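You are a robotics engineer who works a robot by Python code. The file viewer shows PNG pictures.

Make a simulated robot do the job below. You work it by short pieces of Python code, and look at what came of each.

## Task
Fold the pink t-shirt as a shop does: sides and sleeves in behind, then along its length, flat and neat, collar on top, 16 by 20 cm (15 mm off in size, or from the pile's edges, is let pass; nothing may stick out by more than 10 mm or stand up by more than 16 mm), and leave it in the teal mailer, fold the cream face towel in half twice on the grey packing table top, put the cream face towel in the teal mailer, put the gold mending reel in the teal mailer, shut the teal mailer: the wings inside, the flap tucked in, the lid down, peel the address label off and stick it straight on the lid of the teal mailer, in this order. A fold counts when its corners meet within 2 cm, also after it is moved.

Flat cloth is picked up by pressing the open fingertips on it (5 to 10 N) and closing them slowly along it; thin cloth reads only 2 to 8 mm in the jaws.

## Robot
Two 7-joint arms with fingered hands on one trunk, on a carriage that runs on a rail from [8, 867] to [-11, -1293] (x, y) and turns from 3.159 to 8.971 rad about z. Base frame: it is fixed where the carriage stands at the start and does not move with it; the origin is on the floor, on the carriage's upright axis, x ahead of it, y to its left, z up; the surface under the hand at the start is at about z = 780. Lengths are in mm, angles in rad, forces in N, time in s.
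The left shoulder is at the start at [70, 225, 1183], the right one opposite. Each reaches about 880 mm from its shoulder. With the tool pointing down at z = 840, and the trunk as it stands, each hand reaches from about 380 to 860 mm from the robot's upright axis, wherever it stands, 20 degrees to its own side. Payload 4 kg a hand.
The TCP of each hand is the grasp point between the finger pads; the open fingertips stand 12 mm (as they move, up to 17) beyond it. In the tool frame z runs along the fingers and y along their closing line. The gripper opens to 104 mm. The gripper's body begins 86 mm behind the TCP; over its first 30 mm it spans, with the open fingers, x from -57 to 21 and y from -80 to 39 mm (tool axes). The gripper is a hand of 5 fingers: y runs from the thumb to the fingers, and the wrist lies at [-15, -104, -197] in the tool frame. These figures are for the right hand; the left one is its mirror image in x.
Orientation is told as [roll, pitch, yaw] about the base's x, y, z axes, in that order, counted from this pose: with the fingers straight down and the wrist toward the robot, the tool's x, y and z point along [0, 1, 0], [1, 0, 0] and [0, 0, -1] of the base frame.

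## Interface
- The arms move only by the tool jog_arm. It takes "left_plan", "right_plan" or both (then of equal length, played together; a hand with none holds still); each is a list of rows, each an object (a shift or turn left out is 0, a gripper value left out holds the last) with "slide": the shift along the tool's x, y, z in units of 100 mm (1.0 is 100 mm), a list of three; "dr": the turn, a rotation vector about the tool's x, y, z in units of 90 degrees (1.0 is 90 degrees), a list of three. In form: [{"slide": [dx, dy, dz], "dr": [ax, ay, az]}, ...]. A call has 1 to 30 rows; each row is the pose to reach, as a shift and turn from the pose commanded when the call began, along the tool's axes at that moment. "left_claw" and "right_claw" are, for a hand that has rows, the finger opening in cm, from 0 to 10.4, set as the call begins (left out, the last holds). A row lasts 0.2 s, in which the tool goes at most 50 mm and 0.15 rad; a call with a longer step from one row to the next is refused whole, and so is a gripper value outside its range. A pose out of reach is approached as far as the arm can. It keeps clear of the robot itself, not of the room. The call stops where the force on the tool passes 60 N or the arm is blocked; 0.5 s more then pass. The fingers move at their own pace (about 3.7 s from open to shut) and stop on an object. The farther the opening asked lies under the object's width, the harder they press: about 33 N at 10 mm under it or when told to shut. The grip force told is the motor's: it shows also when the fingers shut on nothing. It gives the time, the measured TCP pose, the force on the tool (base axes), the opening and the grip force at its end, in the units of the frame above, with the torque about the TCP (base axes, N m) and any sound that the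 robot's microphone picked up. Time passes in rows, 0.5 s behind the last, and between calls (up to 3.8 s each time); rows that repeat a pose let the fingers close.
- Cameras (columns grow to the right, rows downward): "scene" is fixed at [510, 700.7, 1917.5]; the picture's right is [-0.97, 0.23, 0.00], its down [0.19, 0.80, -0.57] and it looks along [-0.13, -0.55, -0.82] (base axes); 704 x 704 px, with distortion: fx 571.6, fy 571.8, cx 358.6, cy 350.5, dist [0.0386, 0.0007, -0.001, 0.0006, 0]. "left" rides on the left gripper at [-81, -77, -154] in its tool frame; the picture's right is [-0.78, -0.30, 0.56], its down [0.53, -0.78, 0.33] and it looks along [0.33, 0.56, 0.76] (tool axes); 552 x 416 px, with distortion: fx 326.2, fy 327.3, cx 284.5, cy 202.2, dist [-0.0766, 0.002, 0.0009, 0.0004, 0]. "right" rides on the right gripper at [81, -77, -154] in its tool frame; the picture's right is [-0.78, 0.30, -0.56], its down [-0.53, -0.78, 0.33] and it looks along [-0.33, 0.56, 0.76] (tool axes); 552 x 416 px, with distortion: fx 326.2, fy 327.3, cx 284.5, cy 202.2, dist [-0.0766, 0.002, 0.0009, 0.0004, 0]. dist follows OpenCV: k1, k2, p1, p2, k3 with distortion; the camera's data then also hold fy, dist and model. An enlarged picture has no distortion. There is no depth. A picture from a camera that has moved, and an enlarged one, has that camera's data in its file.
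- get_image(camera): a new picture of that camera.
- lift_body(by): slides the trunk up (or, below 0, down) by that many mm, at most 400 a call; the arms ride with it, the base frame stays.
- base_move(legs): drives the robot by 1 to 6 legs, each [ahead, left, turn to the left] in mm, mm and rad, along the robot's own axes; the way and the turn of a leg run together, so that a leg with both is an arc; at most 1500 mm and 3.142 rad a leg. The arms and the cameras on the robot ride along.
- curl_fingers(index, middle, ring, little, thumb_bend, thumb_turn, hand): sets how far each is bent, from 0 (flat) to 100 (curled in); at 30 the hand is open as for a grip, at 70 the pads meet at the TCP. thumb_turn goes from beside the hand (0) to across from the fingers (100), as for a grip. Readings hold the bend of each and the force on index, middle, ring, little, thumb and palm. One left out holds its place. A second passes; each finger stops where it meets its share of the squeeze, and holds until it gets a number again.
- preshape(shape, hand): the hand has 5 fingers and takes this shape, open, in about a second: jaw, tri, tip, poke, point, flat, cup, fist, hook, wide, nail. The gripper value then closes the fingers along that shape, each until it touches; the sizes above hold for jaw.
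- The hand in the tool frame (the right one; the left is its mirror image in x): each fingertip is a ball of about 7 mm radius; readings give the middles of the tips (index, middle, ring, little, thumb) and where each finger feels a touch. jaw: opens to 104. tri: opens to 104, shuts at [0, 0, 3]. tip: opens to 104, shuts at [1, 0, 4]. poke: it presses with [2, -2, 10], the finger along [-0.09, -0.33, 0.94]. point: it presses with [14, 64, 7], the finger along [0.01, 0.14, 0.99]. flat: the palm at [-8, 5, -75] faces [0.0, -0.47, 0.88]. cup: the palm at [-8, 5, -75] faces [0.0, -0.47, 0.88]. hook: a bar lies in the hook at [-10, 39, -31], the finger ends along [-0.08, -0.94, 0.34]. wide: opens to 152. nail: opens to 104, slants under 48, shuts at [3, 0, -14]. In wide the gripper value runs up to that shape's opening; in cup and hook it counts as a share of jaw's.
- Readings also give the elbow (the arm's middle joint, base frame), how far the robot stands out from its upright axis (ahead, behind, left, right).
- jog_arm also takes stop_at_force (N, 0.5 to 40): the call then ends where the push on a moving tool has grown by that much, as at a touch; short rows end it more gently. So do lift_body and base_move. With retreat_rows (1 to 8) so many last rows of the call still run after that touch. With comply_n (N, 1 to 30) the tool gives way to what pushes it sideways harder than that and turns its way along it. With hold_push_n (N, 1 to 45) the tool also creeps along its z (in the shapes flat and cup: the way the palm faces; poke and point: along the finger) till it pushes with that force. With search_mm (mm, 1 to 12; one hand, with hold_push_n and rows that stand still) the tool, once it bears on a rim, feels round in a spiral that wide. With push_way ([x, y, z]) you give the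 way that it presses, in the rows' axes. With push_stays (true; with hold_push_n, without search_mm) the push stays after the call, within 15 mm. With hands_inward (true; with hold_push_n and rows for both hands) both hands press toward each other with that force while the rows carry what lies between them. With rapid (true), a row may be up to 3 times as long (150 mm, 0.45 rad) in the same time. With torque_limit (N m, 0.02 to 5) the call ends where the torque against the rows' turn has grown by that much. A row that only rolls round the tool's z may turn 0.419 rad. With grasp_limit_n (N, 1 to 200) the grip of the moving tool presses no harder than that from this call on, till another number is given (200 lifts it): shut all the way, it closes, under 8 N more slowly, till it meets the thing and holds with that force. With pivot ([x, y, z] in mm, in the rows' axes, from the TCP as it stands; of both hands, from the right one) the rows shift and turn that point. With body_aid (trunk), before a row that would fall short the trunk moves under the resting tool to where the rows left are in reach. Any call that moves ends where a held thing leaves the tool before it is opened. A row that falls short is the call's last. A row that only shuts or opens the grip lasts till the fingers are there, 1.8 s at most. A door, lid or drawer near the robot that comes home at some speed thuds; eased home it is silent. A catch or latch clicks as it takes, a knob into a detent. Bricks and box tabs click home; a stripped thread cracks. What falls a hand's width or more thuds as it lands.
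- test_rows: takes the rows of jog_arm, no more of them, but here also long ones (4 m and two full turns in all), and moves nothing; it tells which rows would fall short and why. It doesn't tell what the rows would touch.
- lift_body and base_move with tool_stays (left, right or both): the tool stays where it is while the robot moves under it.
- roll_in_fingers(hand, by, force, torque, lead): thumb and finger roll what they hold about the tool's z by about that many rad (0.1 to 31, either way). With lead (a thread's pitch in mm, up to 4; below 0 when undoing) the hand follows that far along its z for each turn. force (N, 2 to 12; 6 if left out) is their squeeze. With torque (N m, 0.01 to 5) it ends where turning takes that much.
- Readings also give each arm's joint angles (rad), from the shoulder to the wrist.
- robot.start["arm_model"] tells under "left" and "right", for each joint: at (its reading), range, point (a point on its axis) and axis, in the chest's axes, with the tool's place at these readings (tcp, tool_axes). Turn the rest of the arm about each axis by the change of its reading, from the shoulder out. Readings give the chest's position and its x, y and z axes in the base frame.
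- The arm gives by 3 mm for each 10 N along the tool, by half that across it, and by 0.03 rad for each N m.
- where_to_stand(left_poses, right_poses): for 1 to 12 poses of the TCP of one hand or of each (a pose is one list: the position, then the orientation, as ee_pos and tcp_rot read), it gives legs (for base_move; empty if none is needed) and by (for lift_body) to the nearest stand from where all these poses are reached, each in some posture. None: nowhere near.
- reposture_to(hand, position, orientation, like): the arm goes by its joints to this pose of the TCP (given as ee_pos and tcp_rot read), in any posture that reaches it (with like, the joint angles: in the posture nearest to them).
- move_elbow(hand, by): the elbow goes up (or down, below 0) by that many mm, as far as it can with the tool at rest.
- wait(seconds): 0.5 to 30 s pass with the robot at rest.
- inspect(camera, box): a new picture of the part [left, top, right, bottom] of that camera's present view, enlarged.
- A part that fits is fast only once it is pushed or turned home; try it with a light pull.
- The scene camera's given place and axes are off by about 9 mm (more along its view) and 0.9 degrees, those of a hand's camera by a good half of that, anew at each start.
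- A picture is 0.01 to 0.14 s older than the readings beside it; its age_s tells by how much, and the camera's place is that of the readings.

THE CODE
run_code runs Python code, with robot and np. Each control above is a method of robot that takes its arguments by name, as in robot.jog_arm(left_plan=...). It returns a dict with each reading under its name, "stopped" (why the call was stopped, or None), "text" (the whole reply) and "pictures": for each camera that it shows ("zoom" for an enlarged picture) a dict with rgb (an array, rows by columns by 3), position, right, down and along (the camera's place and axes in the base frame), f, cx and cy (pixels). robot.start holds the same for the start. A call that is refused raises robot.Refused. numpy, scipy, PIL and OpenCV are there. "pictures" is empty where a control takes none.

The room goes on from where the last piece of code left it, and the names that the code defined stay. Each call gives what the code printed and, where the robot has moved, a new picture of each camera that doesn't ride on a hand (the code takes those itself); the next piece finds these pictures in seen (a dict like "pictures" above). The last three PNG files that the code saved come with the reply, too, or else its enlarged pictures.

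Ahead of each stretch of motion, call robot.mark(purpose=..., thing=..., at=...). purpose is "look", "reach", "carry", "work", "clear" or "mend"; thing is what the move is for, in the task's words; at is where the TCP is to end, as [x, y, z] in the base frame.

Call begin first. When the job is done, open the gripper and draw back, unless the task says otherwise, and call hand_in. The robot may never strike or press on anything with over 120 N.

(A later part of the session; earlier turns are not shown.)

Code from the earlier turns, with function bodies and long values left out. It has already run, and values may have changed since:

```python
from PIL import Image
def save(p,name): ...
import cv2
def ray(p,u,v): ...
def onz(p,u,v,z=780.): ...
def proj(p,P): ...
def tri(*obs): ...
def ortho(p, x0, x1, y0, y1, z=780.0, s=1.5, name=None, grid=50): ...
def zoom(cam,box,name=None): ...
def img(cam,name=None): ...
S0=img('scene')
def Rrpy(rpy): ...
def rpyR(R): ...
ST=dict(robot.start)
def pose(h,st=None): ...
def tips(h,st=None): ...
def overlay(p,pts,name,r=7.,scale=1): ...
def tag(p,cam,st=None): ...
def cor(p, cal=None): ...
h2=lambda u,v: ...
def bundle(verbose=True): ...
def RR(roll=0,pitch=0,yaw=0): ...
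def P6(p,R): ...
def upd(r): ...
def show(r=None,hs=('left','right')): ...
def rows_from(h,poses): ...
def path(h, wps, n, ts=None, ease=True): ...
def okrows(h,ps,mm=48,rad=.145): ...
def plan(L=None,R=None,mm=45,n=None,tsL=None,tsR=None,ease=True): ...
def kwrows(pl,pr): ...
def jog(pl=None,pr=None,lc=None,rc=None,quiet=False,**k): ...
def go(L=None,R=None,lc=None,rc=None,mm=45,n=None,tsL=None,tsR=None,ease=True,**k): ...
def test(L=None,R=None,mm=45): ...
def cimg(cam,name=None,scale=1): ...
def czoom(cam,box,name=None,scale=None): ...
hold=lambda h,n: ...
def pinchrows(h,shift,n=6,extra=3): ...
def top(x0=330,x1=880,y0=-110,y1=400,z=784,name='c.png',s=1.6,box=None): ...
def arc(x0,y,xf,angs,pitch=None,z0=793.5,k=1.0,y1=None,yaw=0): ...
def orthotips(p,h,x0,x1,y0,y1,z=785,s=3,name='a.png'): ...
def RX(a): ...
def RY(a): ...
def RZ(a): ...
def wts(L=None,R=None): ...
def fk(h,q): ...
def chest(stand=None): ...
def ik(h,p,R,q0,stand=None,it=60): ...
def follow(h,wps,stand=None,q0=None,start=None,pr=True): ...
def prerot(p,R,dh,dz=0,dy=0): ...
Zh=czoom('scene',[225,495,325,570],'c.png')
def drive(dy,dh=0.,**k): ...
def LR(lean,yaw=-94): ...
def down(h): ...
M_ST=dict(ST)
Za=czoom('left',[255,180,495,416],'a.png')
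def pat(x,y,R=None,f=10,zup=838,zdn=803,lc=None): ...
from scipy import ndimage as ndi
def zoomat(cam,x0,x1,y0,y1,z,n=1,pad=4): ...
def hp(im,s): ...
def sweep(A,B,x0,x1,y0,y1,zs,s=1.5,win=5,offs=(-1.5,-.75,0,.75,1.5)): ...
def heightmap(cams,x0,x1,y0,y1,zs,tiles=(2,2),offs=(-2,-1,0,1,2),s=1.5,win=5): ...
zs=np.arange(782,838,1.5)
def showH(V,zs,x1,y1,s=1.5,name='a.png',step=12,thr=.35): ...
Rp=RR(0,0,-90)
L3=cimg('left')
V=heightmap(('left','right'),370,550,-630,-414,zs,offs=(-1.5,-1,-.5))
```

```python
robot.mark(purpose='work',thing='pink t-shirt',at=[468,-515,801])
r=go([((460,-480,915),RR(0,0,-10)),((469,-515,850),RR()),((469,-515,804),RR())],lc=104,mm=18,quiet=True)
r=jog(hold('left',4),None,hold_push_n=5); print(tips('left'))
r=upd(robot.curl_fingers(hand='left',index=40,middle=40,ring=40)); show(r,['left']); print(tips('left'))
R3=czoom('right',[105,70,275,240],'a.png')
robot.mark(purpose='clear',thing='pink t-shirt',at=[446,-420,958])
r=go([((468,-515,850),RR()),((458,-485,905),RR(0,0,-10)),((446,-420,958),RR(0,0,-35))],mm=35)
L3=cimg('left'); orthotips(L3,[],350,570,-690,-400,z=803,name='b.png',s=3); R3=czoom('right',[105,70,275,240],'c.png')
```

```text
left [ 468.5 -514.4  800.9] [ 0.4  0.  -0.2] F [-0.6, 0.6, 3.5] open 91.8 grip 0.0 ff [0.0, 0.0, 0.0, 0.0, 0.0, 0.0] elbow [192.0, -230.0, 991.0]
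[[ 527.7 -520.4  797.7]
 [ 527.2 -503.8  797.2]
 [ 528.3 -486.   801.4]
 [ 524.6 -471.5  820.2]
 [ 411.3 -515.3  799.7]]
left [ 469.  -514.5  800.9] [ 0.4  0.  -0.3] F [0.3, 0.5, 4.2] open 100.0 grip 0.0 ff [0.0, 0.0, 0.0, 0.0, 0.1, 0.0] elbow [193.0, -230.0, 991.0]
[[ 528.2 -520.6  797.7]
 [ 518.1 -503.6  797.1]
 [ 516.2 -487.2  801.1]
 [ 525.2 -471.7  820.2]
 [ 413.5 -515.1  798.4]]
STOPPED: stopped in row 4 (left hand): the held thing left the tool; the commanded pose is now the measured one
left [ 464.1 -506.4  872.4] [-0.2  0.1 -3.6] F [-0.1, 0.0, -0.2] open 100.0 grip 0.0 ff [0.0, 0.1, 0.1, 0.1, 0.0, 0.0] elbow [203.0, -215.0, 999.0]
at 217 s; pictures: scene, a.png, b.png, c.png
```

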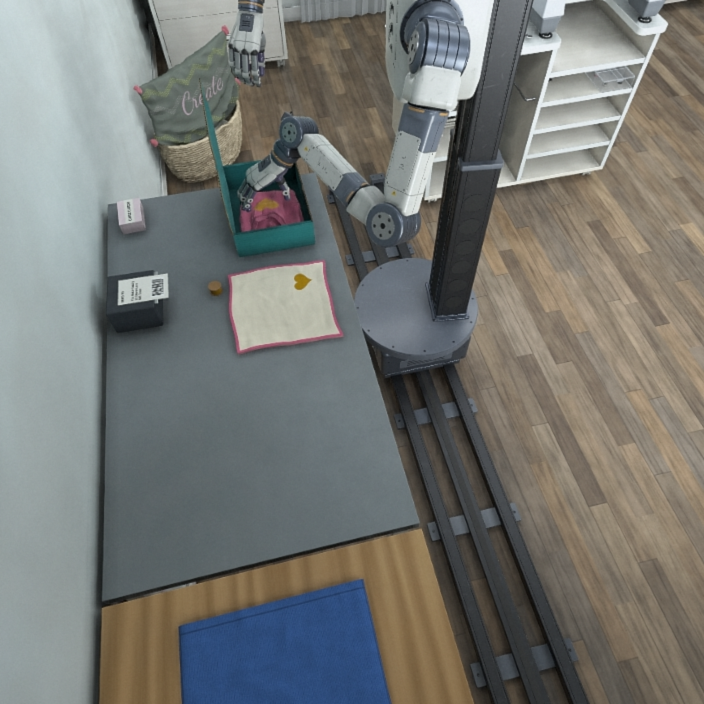

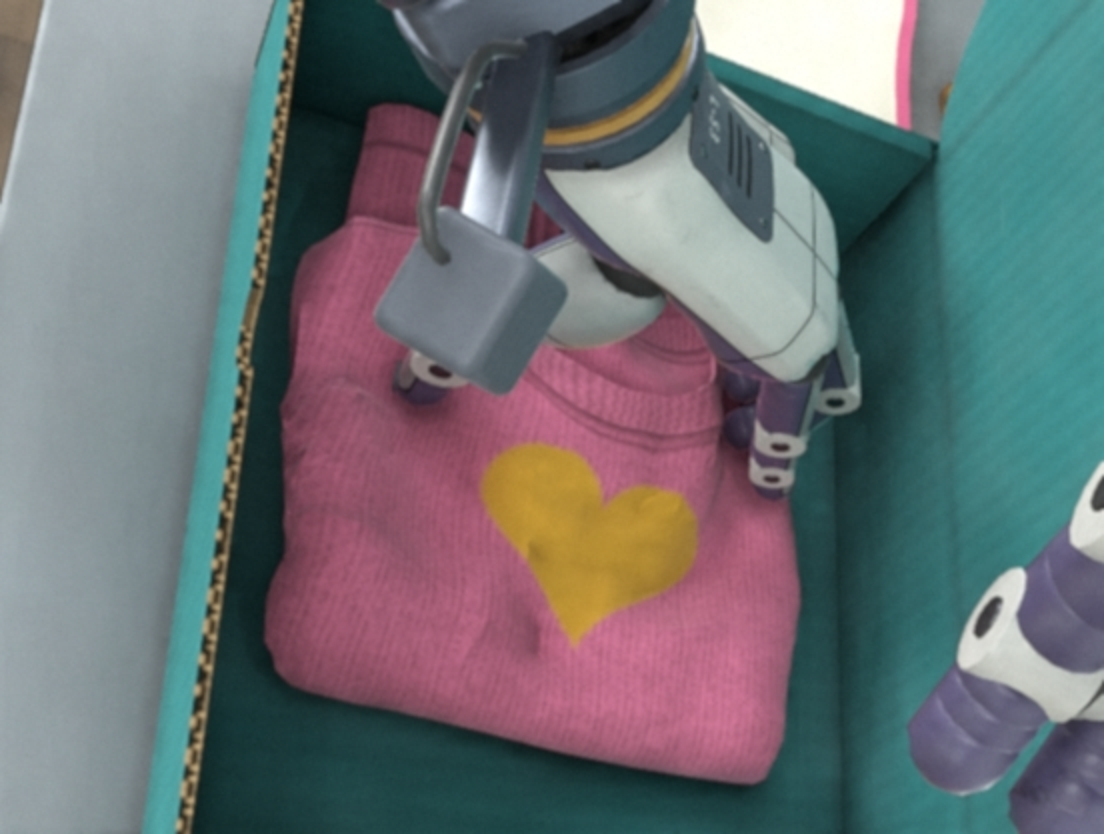

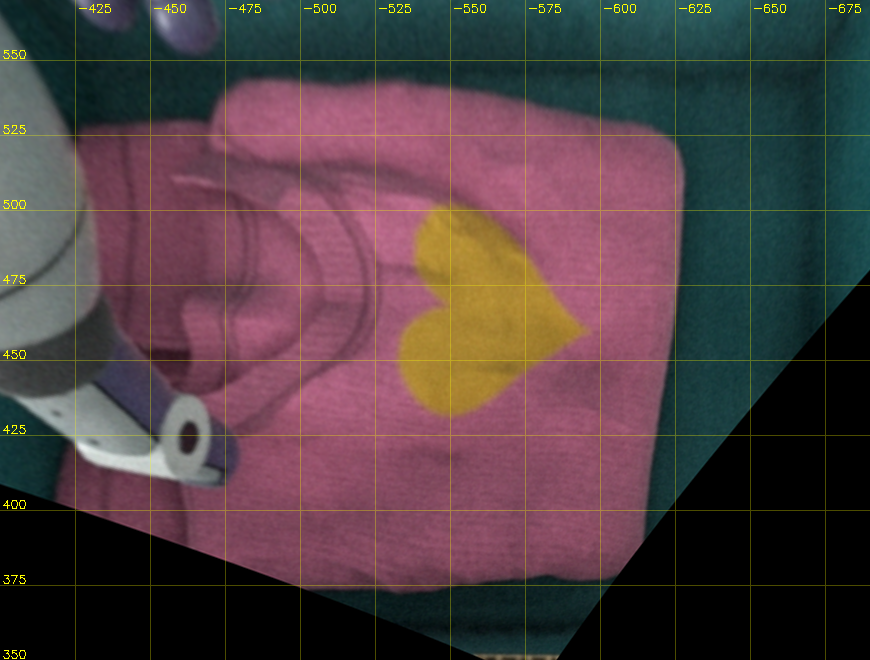

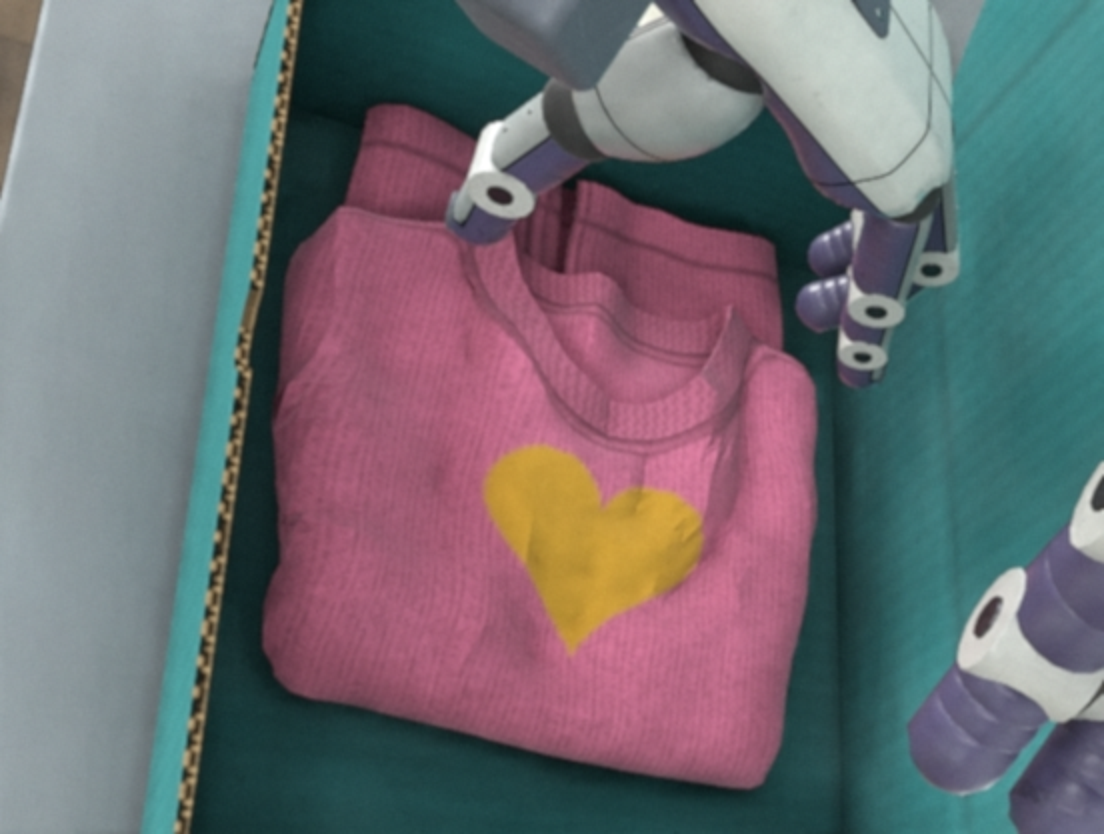

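```python
import inspect as _i
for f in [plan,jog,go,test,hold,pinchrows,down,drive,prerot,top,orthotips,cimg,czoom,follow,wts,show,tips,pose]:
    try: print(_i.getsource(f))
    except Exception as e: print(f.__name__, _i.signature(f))
p=cimg('scene','a.png',1.5)
top(280,920,-760,100,785,'b.png',1.2)
print(ST.keys())
```

```text
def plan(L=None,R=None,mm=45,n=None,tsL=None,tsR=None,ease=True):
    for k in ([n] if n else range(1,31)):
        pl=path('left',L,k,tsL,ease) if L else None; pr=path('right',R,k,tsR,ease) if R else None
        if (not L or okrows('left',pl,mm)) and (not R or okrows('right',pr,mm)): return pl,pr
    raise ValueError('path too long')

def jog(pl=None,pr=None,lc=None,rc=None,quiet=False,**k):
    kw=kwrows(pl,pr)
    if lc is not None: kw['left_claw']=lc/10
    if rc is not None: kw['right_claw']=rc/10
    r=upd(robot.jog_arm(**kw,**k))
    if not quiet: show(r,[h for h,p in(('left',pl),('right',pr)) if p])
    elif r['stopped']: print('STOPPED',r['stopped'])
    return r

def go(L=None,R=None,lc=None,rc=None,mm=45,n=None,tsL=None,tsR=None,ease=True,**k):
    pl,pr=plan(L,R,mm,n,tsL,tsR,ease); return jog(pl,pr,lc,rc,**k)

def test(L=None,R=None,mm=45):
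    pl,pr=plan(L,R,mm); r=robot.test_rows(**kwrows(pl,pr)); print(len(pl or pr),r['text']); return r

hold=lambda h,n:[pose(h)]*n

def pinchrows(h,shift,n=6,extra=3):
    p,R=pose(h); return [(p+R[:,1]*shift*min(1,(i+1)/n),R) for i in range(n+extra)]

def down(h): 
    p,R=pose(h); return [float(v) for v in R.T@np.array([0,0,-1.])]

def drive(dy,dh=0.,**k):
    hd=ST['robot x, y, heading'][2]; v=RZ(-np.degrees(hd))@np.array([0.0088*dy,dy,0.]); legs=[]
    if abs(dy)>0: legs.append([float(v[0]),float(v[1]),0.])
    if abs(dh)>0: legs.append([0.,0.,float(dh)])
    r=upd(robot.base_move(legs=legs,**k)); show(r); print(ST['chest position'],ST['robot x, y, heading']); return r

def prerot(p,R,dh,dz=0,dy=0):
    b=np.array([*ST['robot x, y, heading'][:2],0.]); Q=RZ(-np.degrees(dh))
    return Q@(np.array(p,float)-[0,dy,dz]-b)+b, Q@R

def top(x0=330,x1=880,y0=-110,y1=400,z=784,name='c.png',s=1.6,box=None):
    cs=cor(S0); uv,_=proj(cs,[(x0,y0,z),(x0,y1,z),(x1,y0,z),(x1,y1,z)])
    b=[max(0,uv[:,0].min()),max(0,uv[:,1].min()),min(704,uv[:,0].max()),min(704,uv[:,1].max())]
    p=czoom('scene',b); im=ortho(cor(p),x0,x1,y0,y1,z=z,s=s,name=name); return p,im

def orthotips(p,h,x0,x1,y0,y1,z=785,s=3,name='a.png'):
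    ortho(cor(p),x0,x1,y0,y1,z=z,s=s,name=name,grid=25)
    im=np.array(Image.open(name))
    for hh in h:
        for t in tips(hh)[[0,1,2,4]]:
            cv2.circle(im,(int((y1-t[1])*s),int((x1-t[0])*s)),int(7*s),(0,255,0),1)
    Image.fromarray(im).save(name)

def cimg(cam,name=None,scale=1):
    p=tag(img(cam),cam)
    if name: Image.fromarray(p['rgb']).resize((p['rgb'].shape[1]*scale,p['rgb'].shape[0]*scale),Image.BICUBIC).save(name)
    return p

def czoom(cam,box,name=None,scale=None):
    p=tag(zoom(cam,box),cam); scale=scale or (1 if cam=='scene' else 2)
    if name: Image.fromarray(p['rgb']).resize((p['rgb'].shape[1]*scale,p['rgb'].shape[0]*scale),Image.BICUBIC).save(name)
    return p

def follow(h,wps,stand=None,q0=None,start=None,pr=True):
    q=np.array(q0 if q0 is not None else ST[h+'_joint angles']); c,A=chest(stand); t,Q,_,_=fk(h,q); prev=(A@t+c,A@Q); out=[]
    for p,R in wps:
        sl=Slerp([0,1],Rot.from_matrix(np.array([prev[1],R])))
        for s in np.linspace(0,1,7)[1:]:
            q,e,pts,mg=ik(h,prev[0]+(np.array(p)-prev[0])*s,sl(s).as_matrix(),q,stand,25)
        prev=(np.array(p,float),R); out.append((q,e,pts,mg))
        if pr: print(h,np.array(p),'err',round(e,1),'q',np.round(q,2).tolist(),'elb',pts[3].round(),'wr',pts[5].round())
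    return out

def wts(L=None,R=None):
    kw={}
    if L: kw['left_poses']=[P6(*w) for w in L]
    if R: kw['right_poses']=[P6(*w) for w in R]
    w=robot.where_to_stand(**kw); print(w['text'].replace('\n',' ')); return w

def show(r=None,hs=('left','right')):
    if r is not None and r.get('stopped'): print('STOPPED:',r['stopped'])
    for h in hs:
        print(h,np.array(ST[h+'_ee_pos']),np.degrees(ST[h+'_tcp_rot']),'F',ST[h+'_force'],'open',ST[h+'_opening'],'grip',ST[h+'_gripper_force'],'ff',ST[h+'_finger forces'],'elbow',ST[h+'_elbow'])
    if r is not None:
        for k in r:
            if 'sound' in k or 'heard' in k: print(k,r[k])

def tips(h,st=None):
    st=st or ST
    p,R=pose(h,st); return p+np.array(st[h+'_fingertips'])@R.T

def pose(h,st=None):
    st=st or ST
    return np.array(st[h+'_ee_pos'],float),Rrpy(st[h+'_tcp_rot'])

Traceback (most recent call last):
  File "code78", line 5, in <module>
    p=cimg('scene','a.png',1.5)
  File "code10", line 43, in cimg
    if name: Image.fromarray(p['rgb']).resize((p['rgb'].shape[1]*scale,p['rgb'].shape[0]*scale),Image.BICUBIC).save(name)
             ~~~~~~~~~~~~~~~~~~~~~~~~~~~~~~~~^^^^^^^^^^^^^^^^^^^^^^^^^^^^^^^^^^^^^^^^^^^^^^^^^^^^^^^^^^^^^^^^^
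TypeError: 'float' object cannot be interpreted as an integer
at 217 s; pictures: none, as the robot has not moved
```

```python
p=cimg('scene','a.png',2)
top(280,920,-760,100,785,'b.png',1.2)
print(list(ST.keys())); show()
top(320,680,-420,-40,785,'c.png',2.4)
```

```text
['stopped', 'text', 'time_s', 'left_ee_pos', 'left_tcp_rot', 'left_force', 'left_torque', 'left_opening', 'left_gripper_force', 'left_shape', 'left_bend', 'left_finger forces', 'left_fingertips', 'left_joint angles', 'left_elbow', 'right_ee_pos', 'right_tcp_rot', 'right_force', 'right_torque', 'right_opening', 'right_gripper_force', 'right_shape', 'right_bend', 'right_finger forces', 'right_fingertips', 'right_joint angles', 'right_elbow', 'trunk travel left (down, up)', 'robot x, y, heading', 'stands out', 'chest position', 'chest axes', 'pictures', 'arm_model', "left joints allow a turn about the tool's z of", "right joints allow a turn about the tool's z of", 'left_mean force', 'right_mean force', 'left_touch', 'stopped in row 1 (right hand)', 'right hand out of reach, approached as far as the arm can', 'stopped in row 4 (left hand)']
left [ 464.1 -506.4  872.4] [-0.2  0.1 -3.6] F [-0.1, 0.0, -0.2] open 100.0 grip 0.0 ff [0.0, 0.1, 0.1, 0.1, 0.0, 0.0] elbow [203.0, -215.0, 999.0]
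right [ 418.9 -732.1 1071.2] [ 0.2  0.  64.7] F [-0.4, 0.0, 0.2] open 29.4 grip 0.1 ff [0.1, 0.1, 0.0, 0.1, 0.0, 0.0] elbow [178.0, -1071.0, 1225.0]
at 217 s; pictures: a.png, b.png, c.png
```

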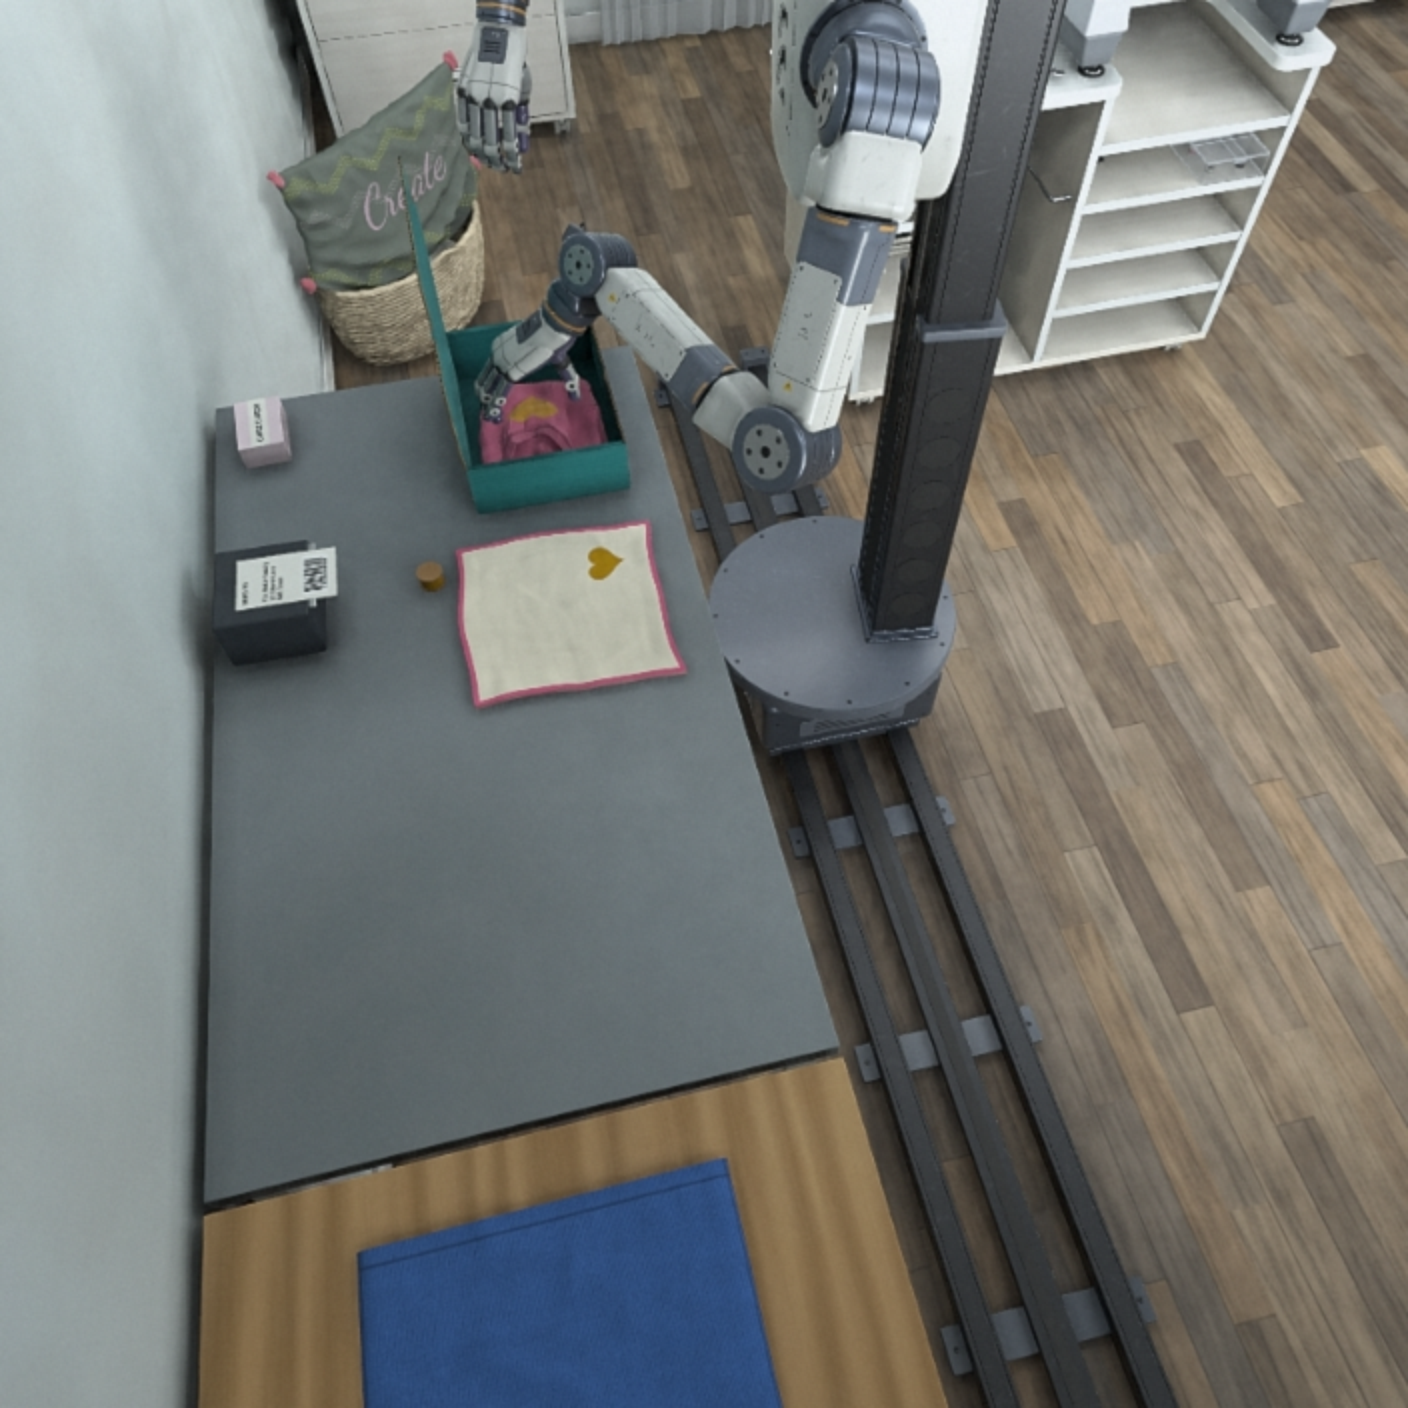

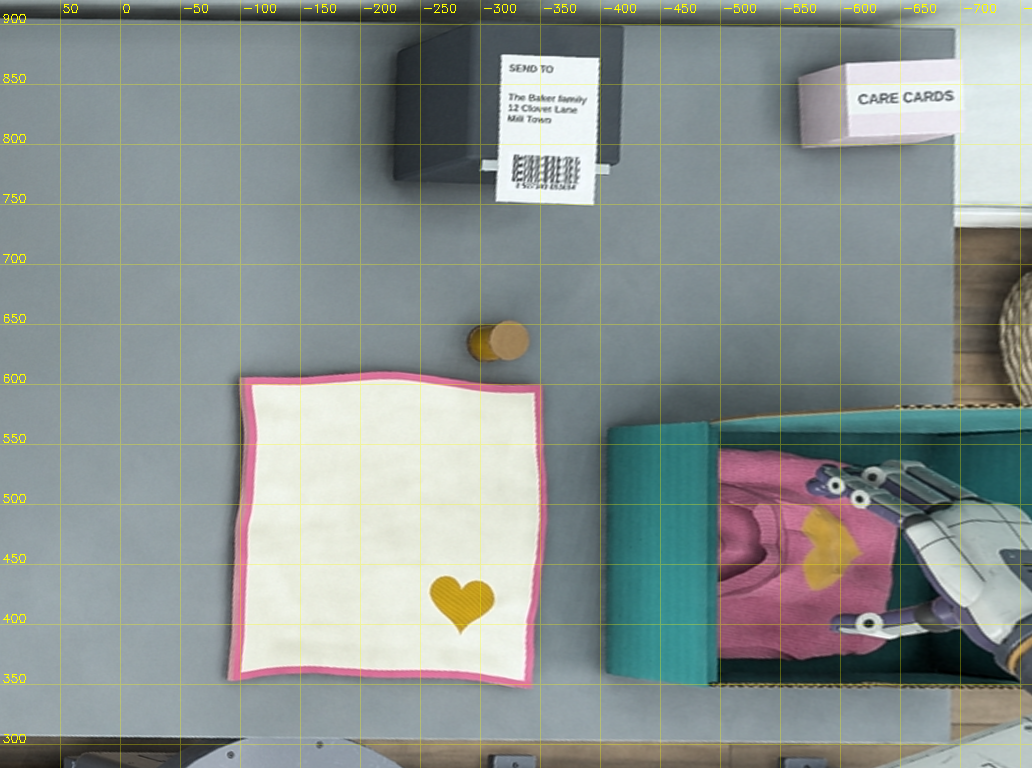

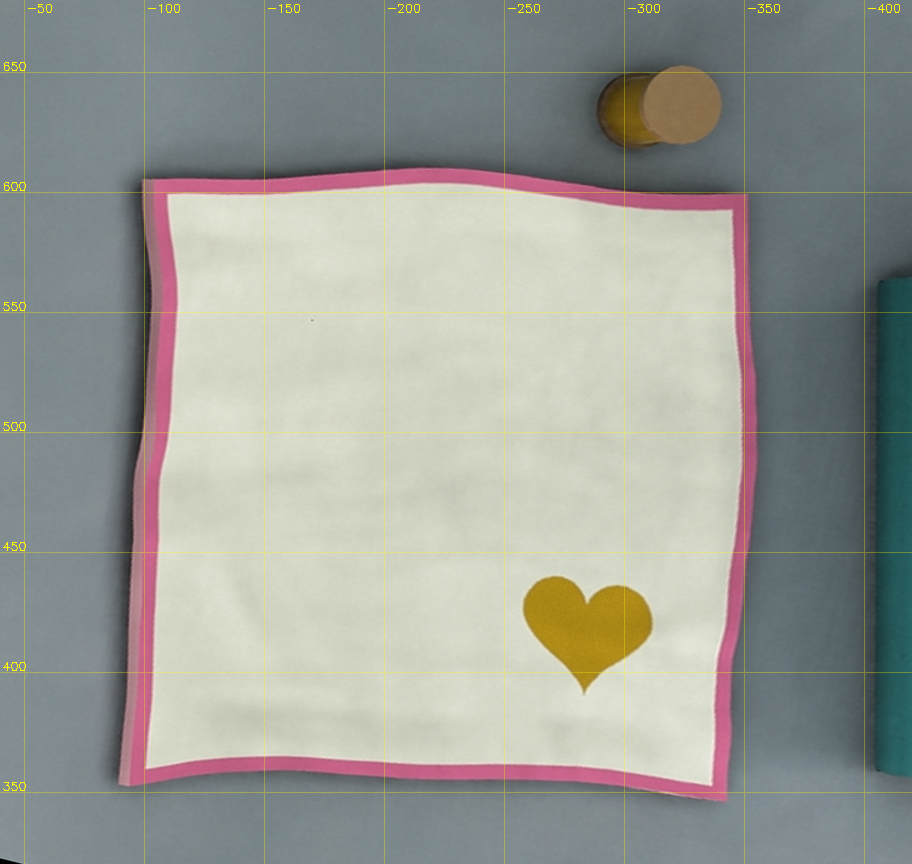

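```python
pr=cimg('right'); 
uv,_=proj(cor(pr),[(350,-410,800),(570,-410,800),(350,-690,800),(570,-690,800)]); print(uv)
b=[max(0,uv[:,0].min()),max(0,uv[:,1].min()),min(552,uv[:,0].max()),min(416,uv[:,1].max())]
z=czoom('right',b,'a.png')
ortho(cor(z),340,580,-700,-400,z=798,s=3.5,name='b.png',grid=20)
top(340,580,-700,-400,798,'c.png',3.5)
```

```text
[[124.8  73.7]
 [253.6 115. ]
 [ 97.4 262.7]
 [260.  270.7]]
at 217 s; pictures: a.png, b.png, c.png
```

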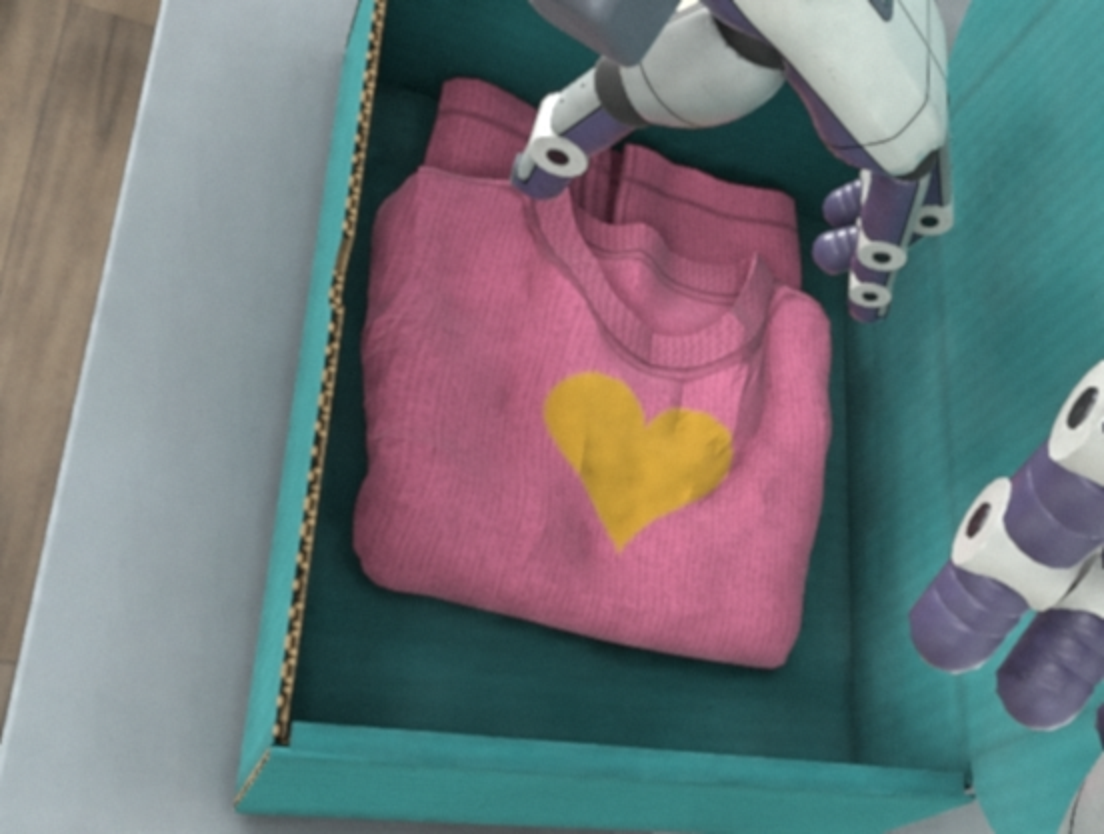

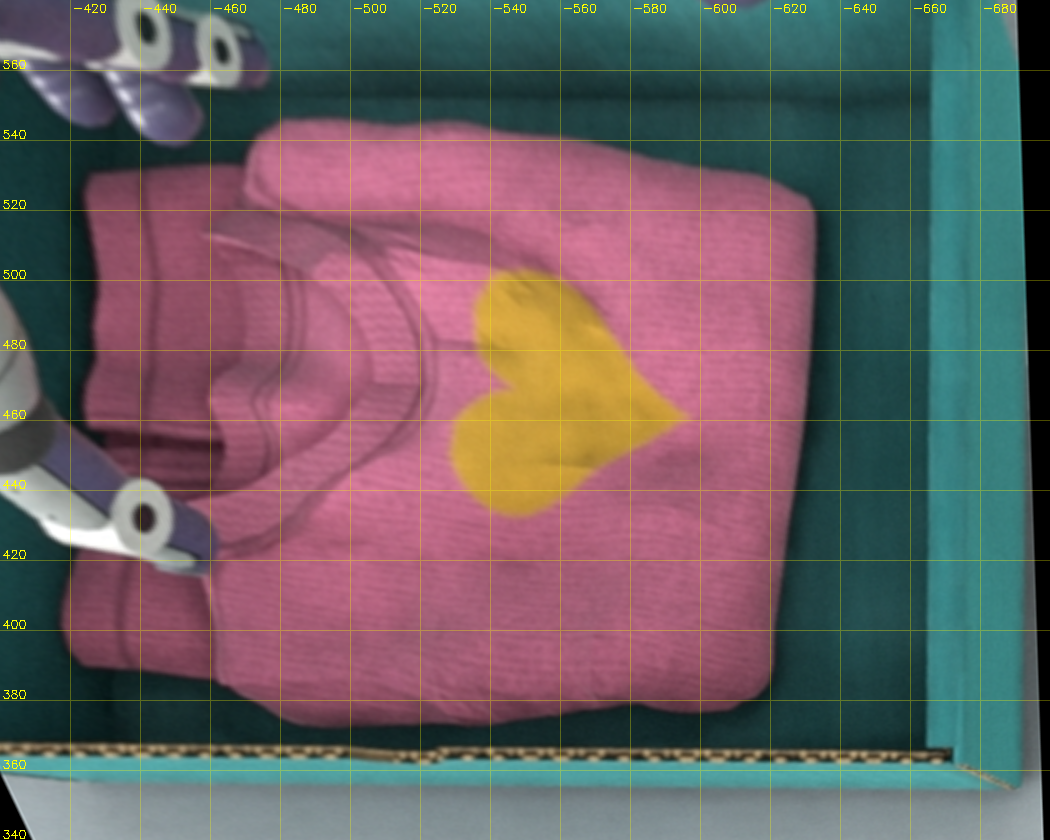

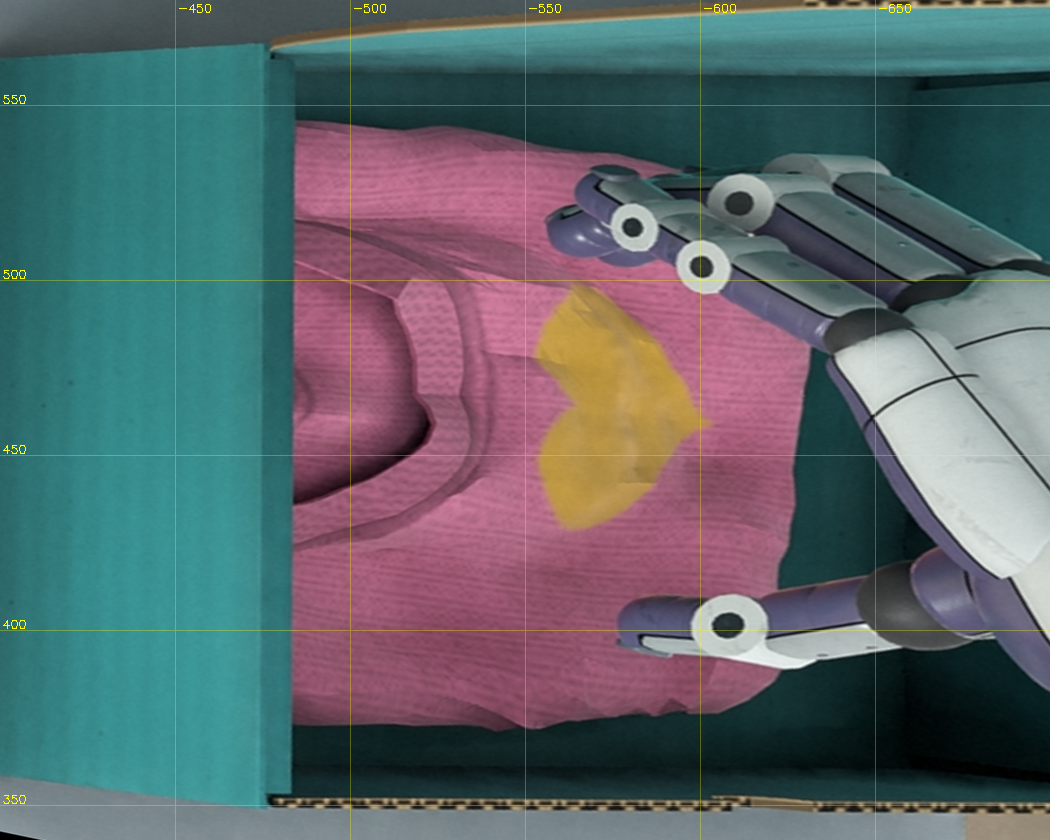

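```python
ortho(cor(S0),300,920,-150,420,z=784,s=1.6,name='a.png')
V=None
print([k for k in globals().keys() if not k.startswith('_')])
```

```text
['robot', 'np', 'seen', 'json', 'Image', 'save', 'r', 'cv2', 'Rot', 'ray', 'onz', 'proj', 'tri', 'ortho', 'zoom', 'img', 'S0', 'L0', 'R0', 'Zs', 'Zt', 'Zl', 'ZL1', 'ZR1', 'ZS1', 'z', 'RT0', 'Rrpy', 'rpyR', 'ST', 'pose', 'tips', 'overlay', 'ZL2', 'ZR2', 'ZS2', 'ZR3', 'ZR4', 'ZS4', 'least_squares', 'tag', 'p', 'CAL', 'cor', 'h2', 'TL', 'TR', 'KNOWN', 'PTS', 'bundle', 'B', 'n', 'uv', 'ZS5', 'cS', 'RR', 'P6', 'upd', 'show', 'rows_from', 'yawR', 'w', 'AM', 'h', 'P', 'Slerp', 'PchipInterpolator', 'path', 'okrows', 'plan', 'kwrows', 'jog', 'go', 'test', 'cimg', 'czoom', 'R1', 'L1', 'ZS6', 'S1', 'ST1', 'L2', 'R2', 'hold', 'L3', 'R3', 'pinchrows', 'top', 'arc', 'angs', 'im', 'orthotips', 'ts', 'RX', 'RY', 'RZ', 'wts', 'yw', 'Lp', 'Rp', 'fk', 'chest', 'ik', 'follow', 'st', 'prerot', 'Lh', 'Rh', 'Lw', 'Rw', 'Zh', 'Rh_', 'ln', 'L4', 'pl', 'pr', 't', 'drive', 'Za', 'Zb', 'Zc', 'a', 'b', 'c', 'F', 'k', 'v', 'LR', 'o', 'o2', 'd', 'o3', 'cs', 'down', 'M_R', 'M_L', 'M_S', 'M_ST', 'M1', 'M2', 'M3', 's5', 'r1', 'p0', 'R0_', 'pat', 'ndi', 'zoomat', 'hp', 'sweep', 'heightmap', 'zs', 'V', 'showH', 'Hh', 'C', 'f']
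at 217 s; pictures: a.png
```

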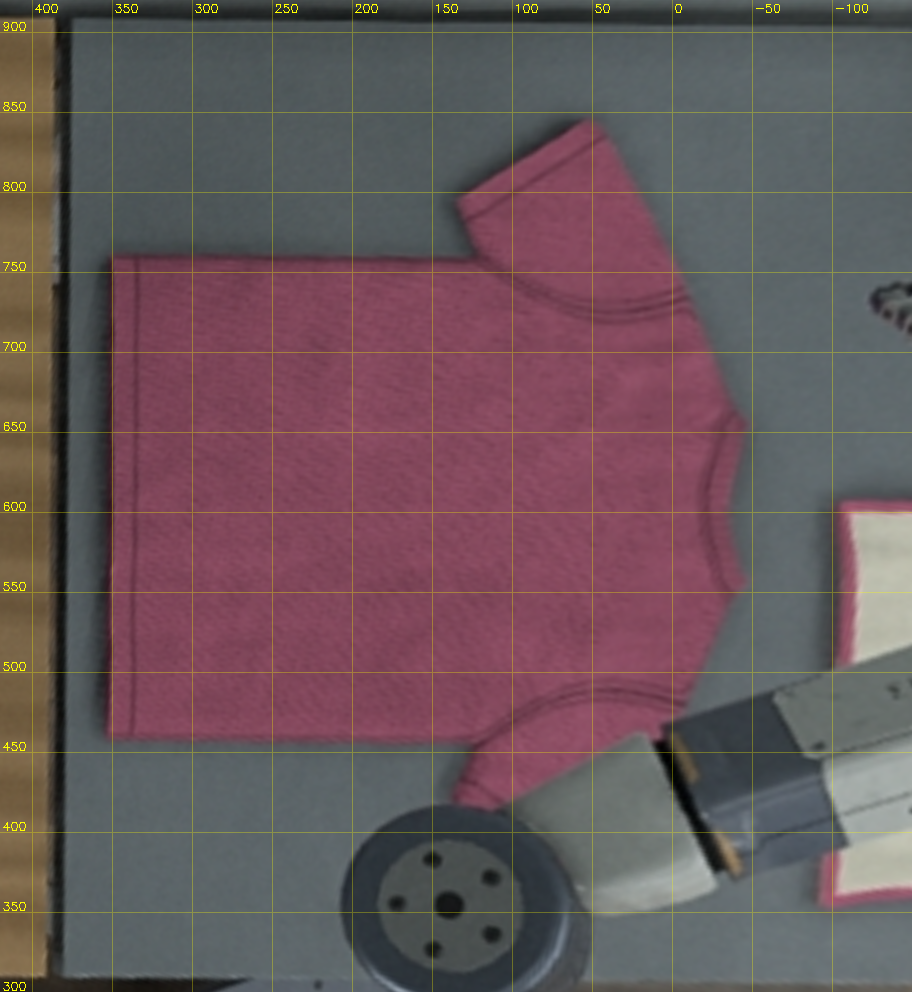

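```python
def walk(name,v,d=0):
    if isinstance(v,dict) and 'rgb' in v:
        print(name,v.get('cam',''),v['rgb'].shape,np.round(v['position']),round(v['f']))
    elif isinstance(v,(list,tuple)) and d<2:
        for i,x in enumerate(v[:6]): walk(f'{name}[{i}]',x,d+1)
    elif isinstance(v,dict) and d<1:
        for k,x in v.items(): walk(f'{name}[{k}]',x,d+1)
for k,v in list(globals().items()):
    if not k.startswith('_'): walk(k,v)
print(M_ST['time_s'])
```

```text
seen[scene]  (704, 704, 3) [ 510.  701. 1918.] 572
S0 scene (704, 704, 3) [ 510.  701. 1918.] 572
L0 left (416, 552, 3) [ 549.  -82. 1154.] 326
R0 right (416, 552, 3) [ 305. -414. 1260.] 326
Zs scene (704, 704, 3) [ 510.  701. 1918.] 1685
Zt scene (704, 704, 3) [ 510.  701. 1918.] 1553
Zl scene (704, 704, 3) [ 510.  701. 1918.] 4488
ZL1 left (417, 552, 3) [ 549.  -82. 1154.] 436
ZR1 right (417, 552, 3) [ 305. -414. 1260.] 385
ZS1 scene (704, 704, 3) [ 510.  701. 1918.] 3665
z right (417, 552, 3) [ 313. -768. 1225.] 667
ZL2 left (417, 552, 3) [ 549.  -82. 1154.] 460
ZR2 right (417, 552, 3) [ 305. -414. 1260.] 491
ZS2 scene (704, 704, 3) [ 510.  701. 1918.] 4501
ZR3 right (417, 552, 3) [ 305. -414. 1260.] 1517
ZR4 right (417, 552, 3) [ 305. -414. 1260.] 665
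ZS4 scene (704, 704, 3) [ 510.  701. 1918.] 2885
p scene (704, 704, 3) [ 510.  701. 1918.] 572
KNOWN[0][0] left (417, 552, 3) [ 549.  -82. 1154.] 460
KNOWN[1][0] left (417, 552, 3) [ 549.  -82. 1154.] 460
KNOWN[2][0] left (417, 552, 3) [ 549.  -82. 1154.] 460
KNOWN[3][0] left (417, 552, 3) [ 549.  -82. 1154.] 460
KNOWN[4][0] right (417, 552, 3) [ 305. -414. 1260.] 491
KNOWN[5][0] right (417, 552, 3) [ 305. -414. 1260.] 491
ZS5 scene (704, 704, 3) [ 510.  701. 1918.] 2040
cS scene (704, 704, 3) [ 503.  691. 1906.] 2040
R1 right (416, 552, 3) [ 363. -175. 1171.] 326
L1 left (416, 552, 3) [ 556.  188. 1065.] 326
ZS6 scene (704, 704, 3) [ 510.  701. 1918.] 2122
S1 scene (704, 704, 3) [ 510.  701. 1918.] 572
L2 left (416, 552, 3) [661. 249. 979.] 326
R2 right (416, 552, 3) [731. 150. 979.] 326
L3 left (416, 552, 3) [ 383. -583. 1027.] 326
R3 right (417, 552, 3) [ 313. -768. 1225.] 774
Zh scene (704, 704, 3) [ 510.  701. 1918.] 4040
Rh_ right (417, 552, 3) [ 426.  -35. 1004.] 1240
L4 left (417, 552, 3) [538. 411. 903.] 564
pr right (416, 552, 3) [ 313. -768. 1225.] 326
Za left (417, 552, 3) [ 355. -497. 1084.] 540
Zb right (417, 552, 3) [ 313. -769. 1225.] 774
Zc scene (704, 704, 3) [ 510.  701. 1918.] 5044
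a left (417, 552, 3) [ 355. -498. 1082.] 540
c scene (704, 704, 3) [ 503.  691. 1901.] 5044
v[0][0] left (417, 552, 3) [ 355. -498. 1082.] 540
v[1][0] scene (704, 704, 3) [ 503.  691. 1901.] 5044
cs scene (704, 704, 3) [ 503.  691. 1901.] 572
M_R right (416, 552, 3) [ 313. -769. 1225.] 326
M_L left (416, 552, 3) [ 381. -359. 1181.] 326
M_S scene (704, 704, 3) [ 510.  701. 1918.] 2252
M1 right (417, 552, 3) [ 313. -769. 1225.] 520
M2 right (417, 552, 3) [ 313. -769. 1225.] 704
M3 left (417, 552, 3) [ 381. -359. 1181.] 409
s5 scene (704, 704, 3) [ 503.  691. 1901.] 2040
r1 right (417, 552, 3) [ 304. -420. 1261.] 385
147.2
at 217 s; pictures: none, as the robot has not moved
```

```python
Image.fromarray(Zh['rgb']).save('a.png')
Image.fromarray(Za['rgb']).resize((1104,834),Image.BICUBIC).save('b.png')
pl_=cimg('left','c.png',2)
```

```text
at 217 s; pictures: a.png, b.png, c.png
```

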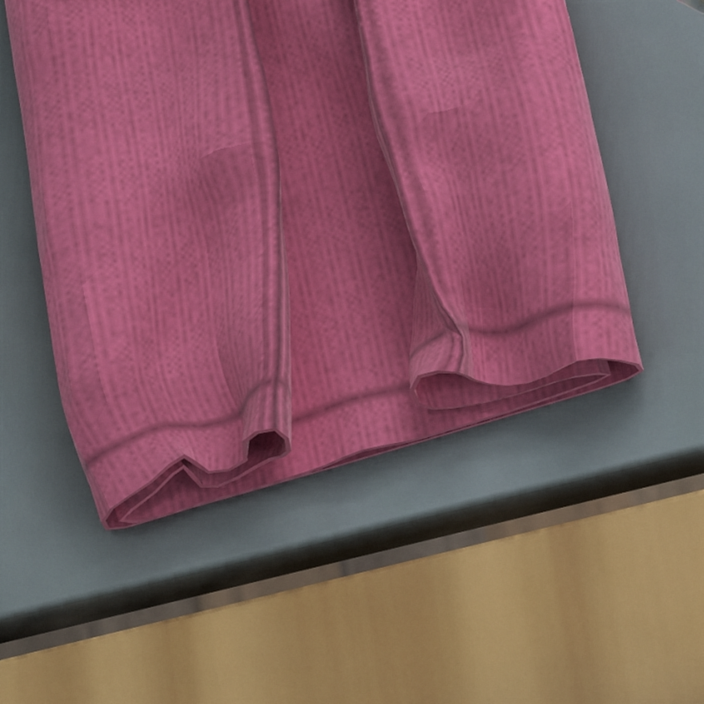

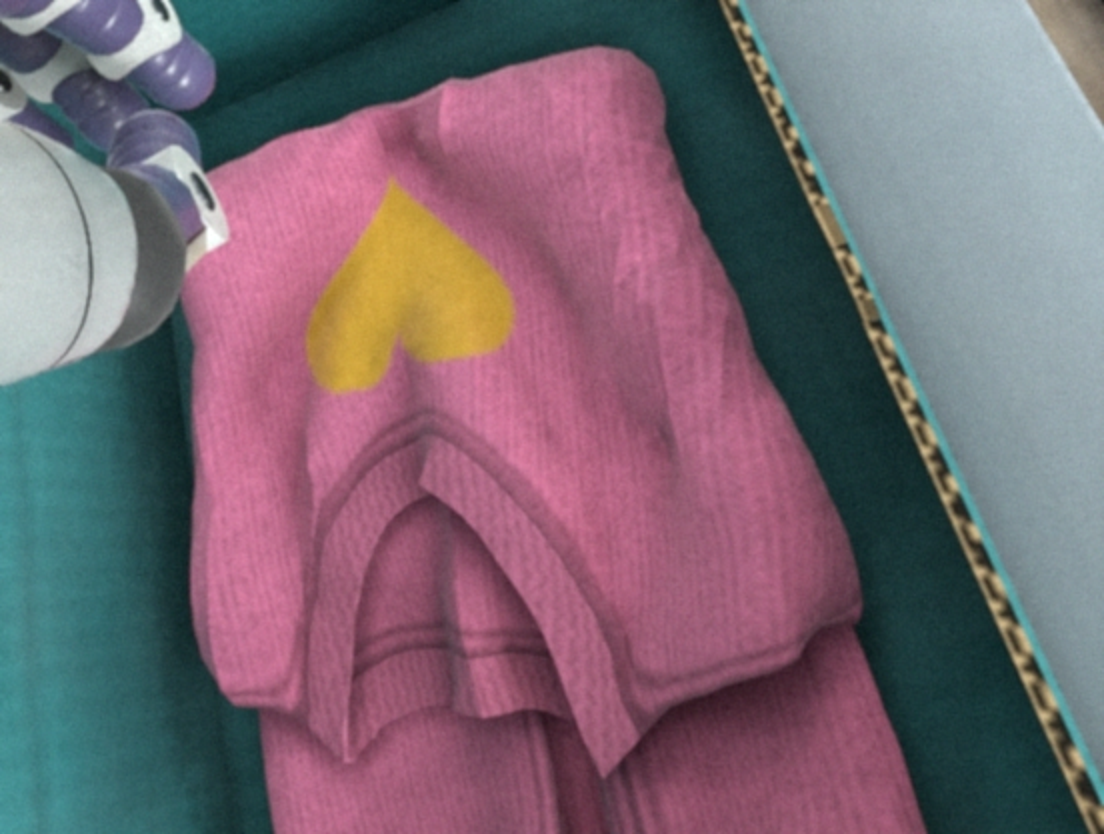

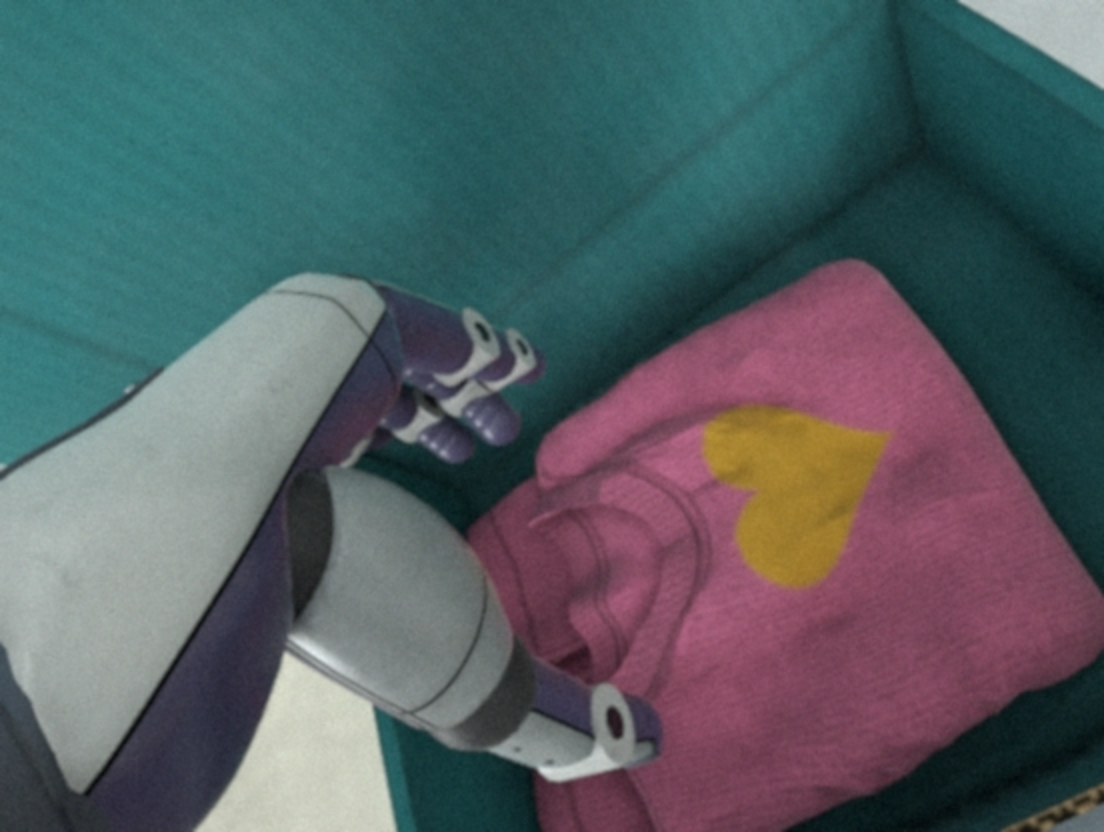

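```python
zr=czoom('right',[120,70,260,175],'a.png')
zl=czoom('left',[220,200,400,416],'b.png')
```

```text
at 217 s; pictures: a.png, b.png
```

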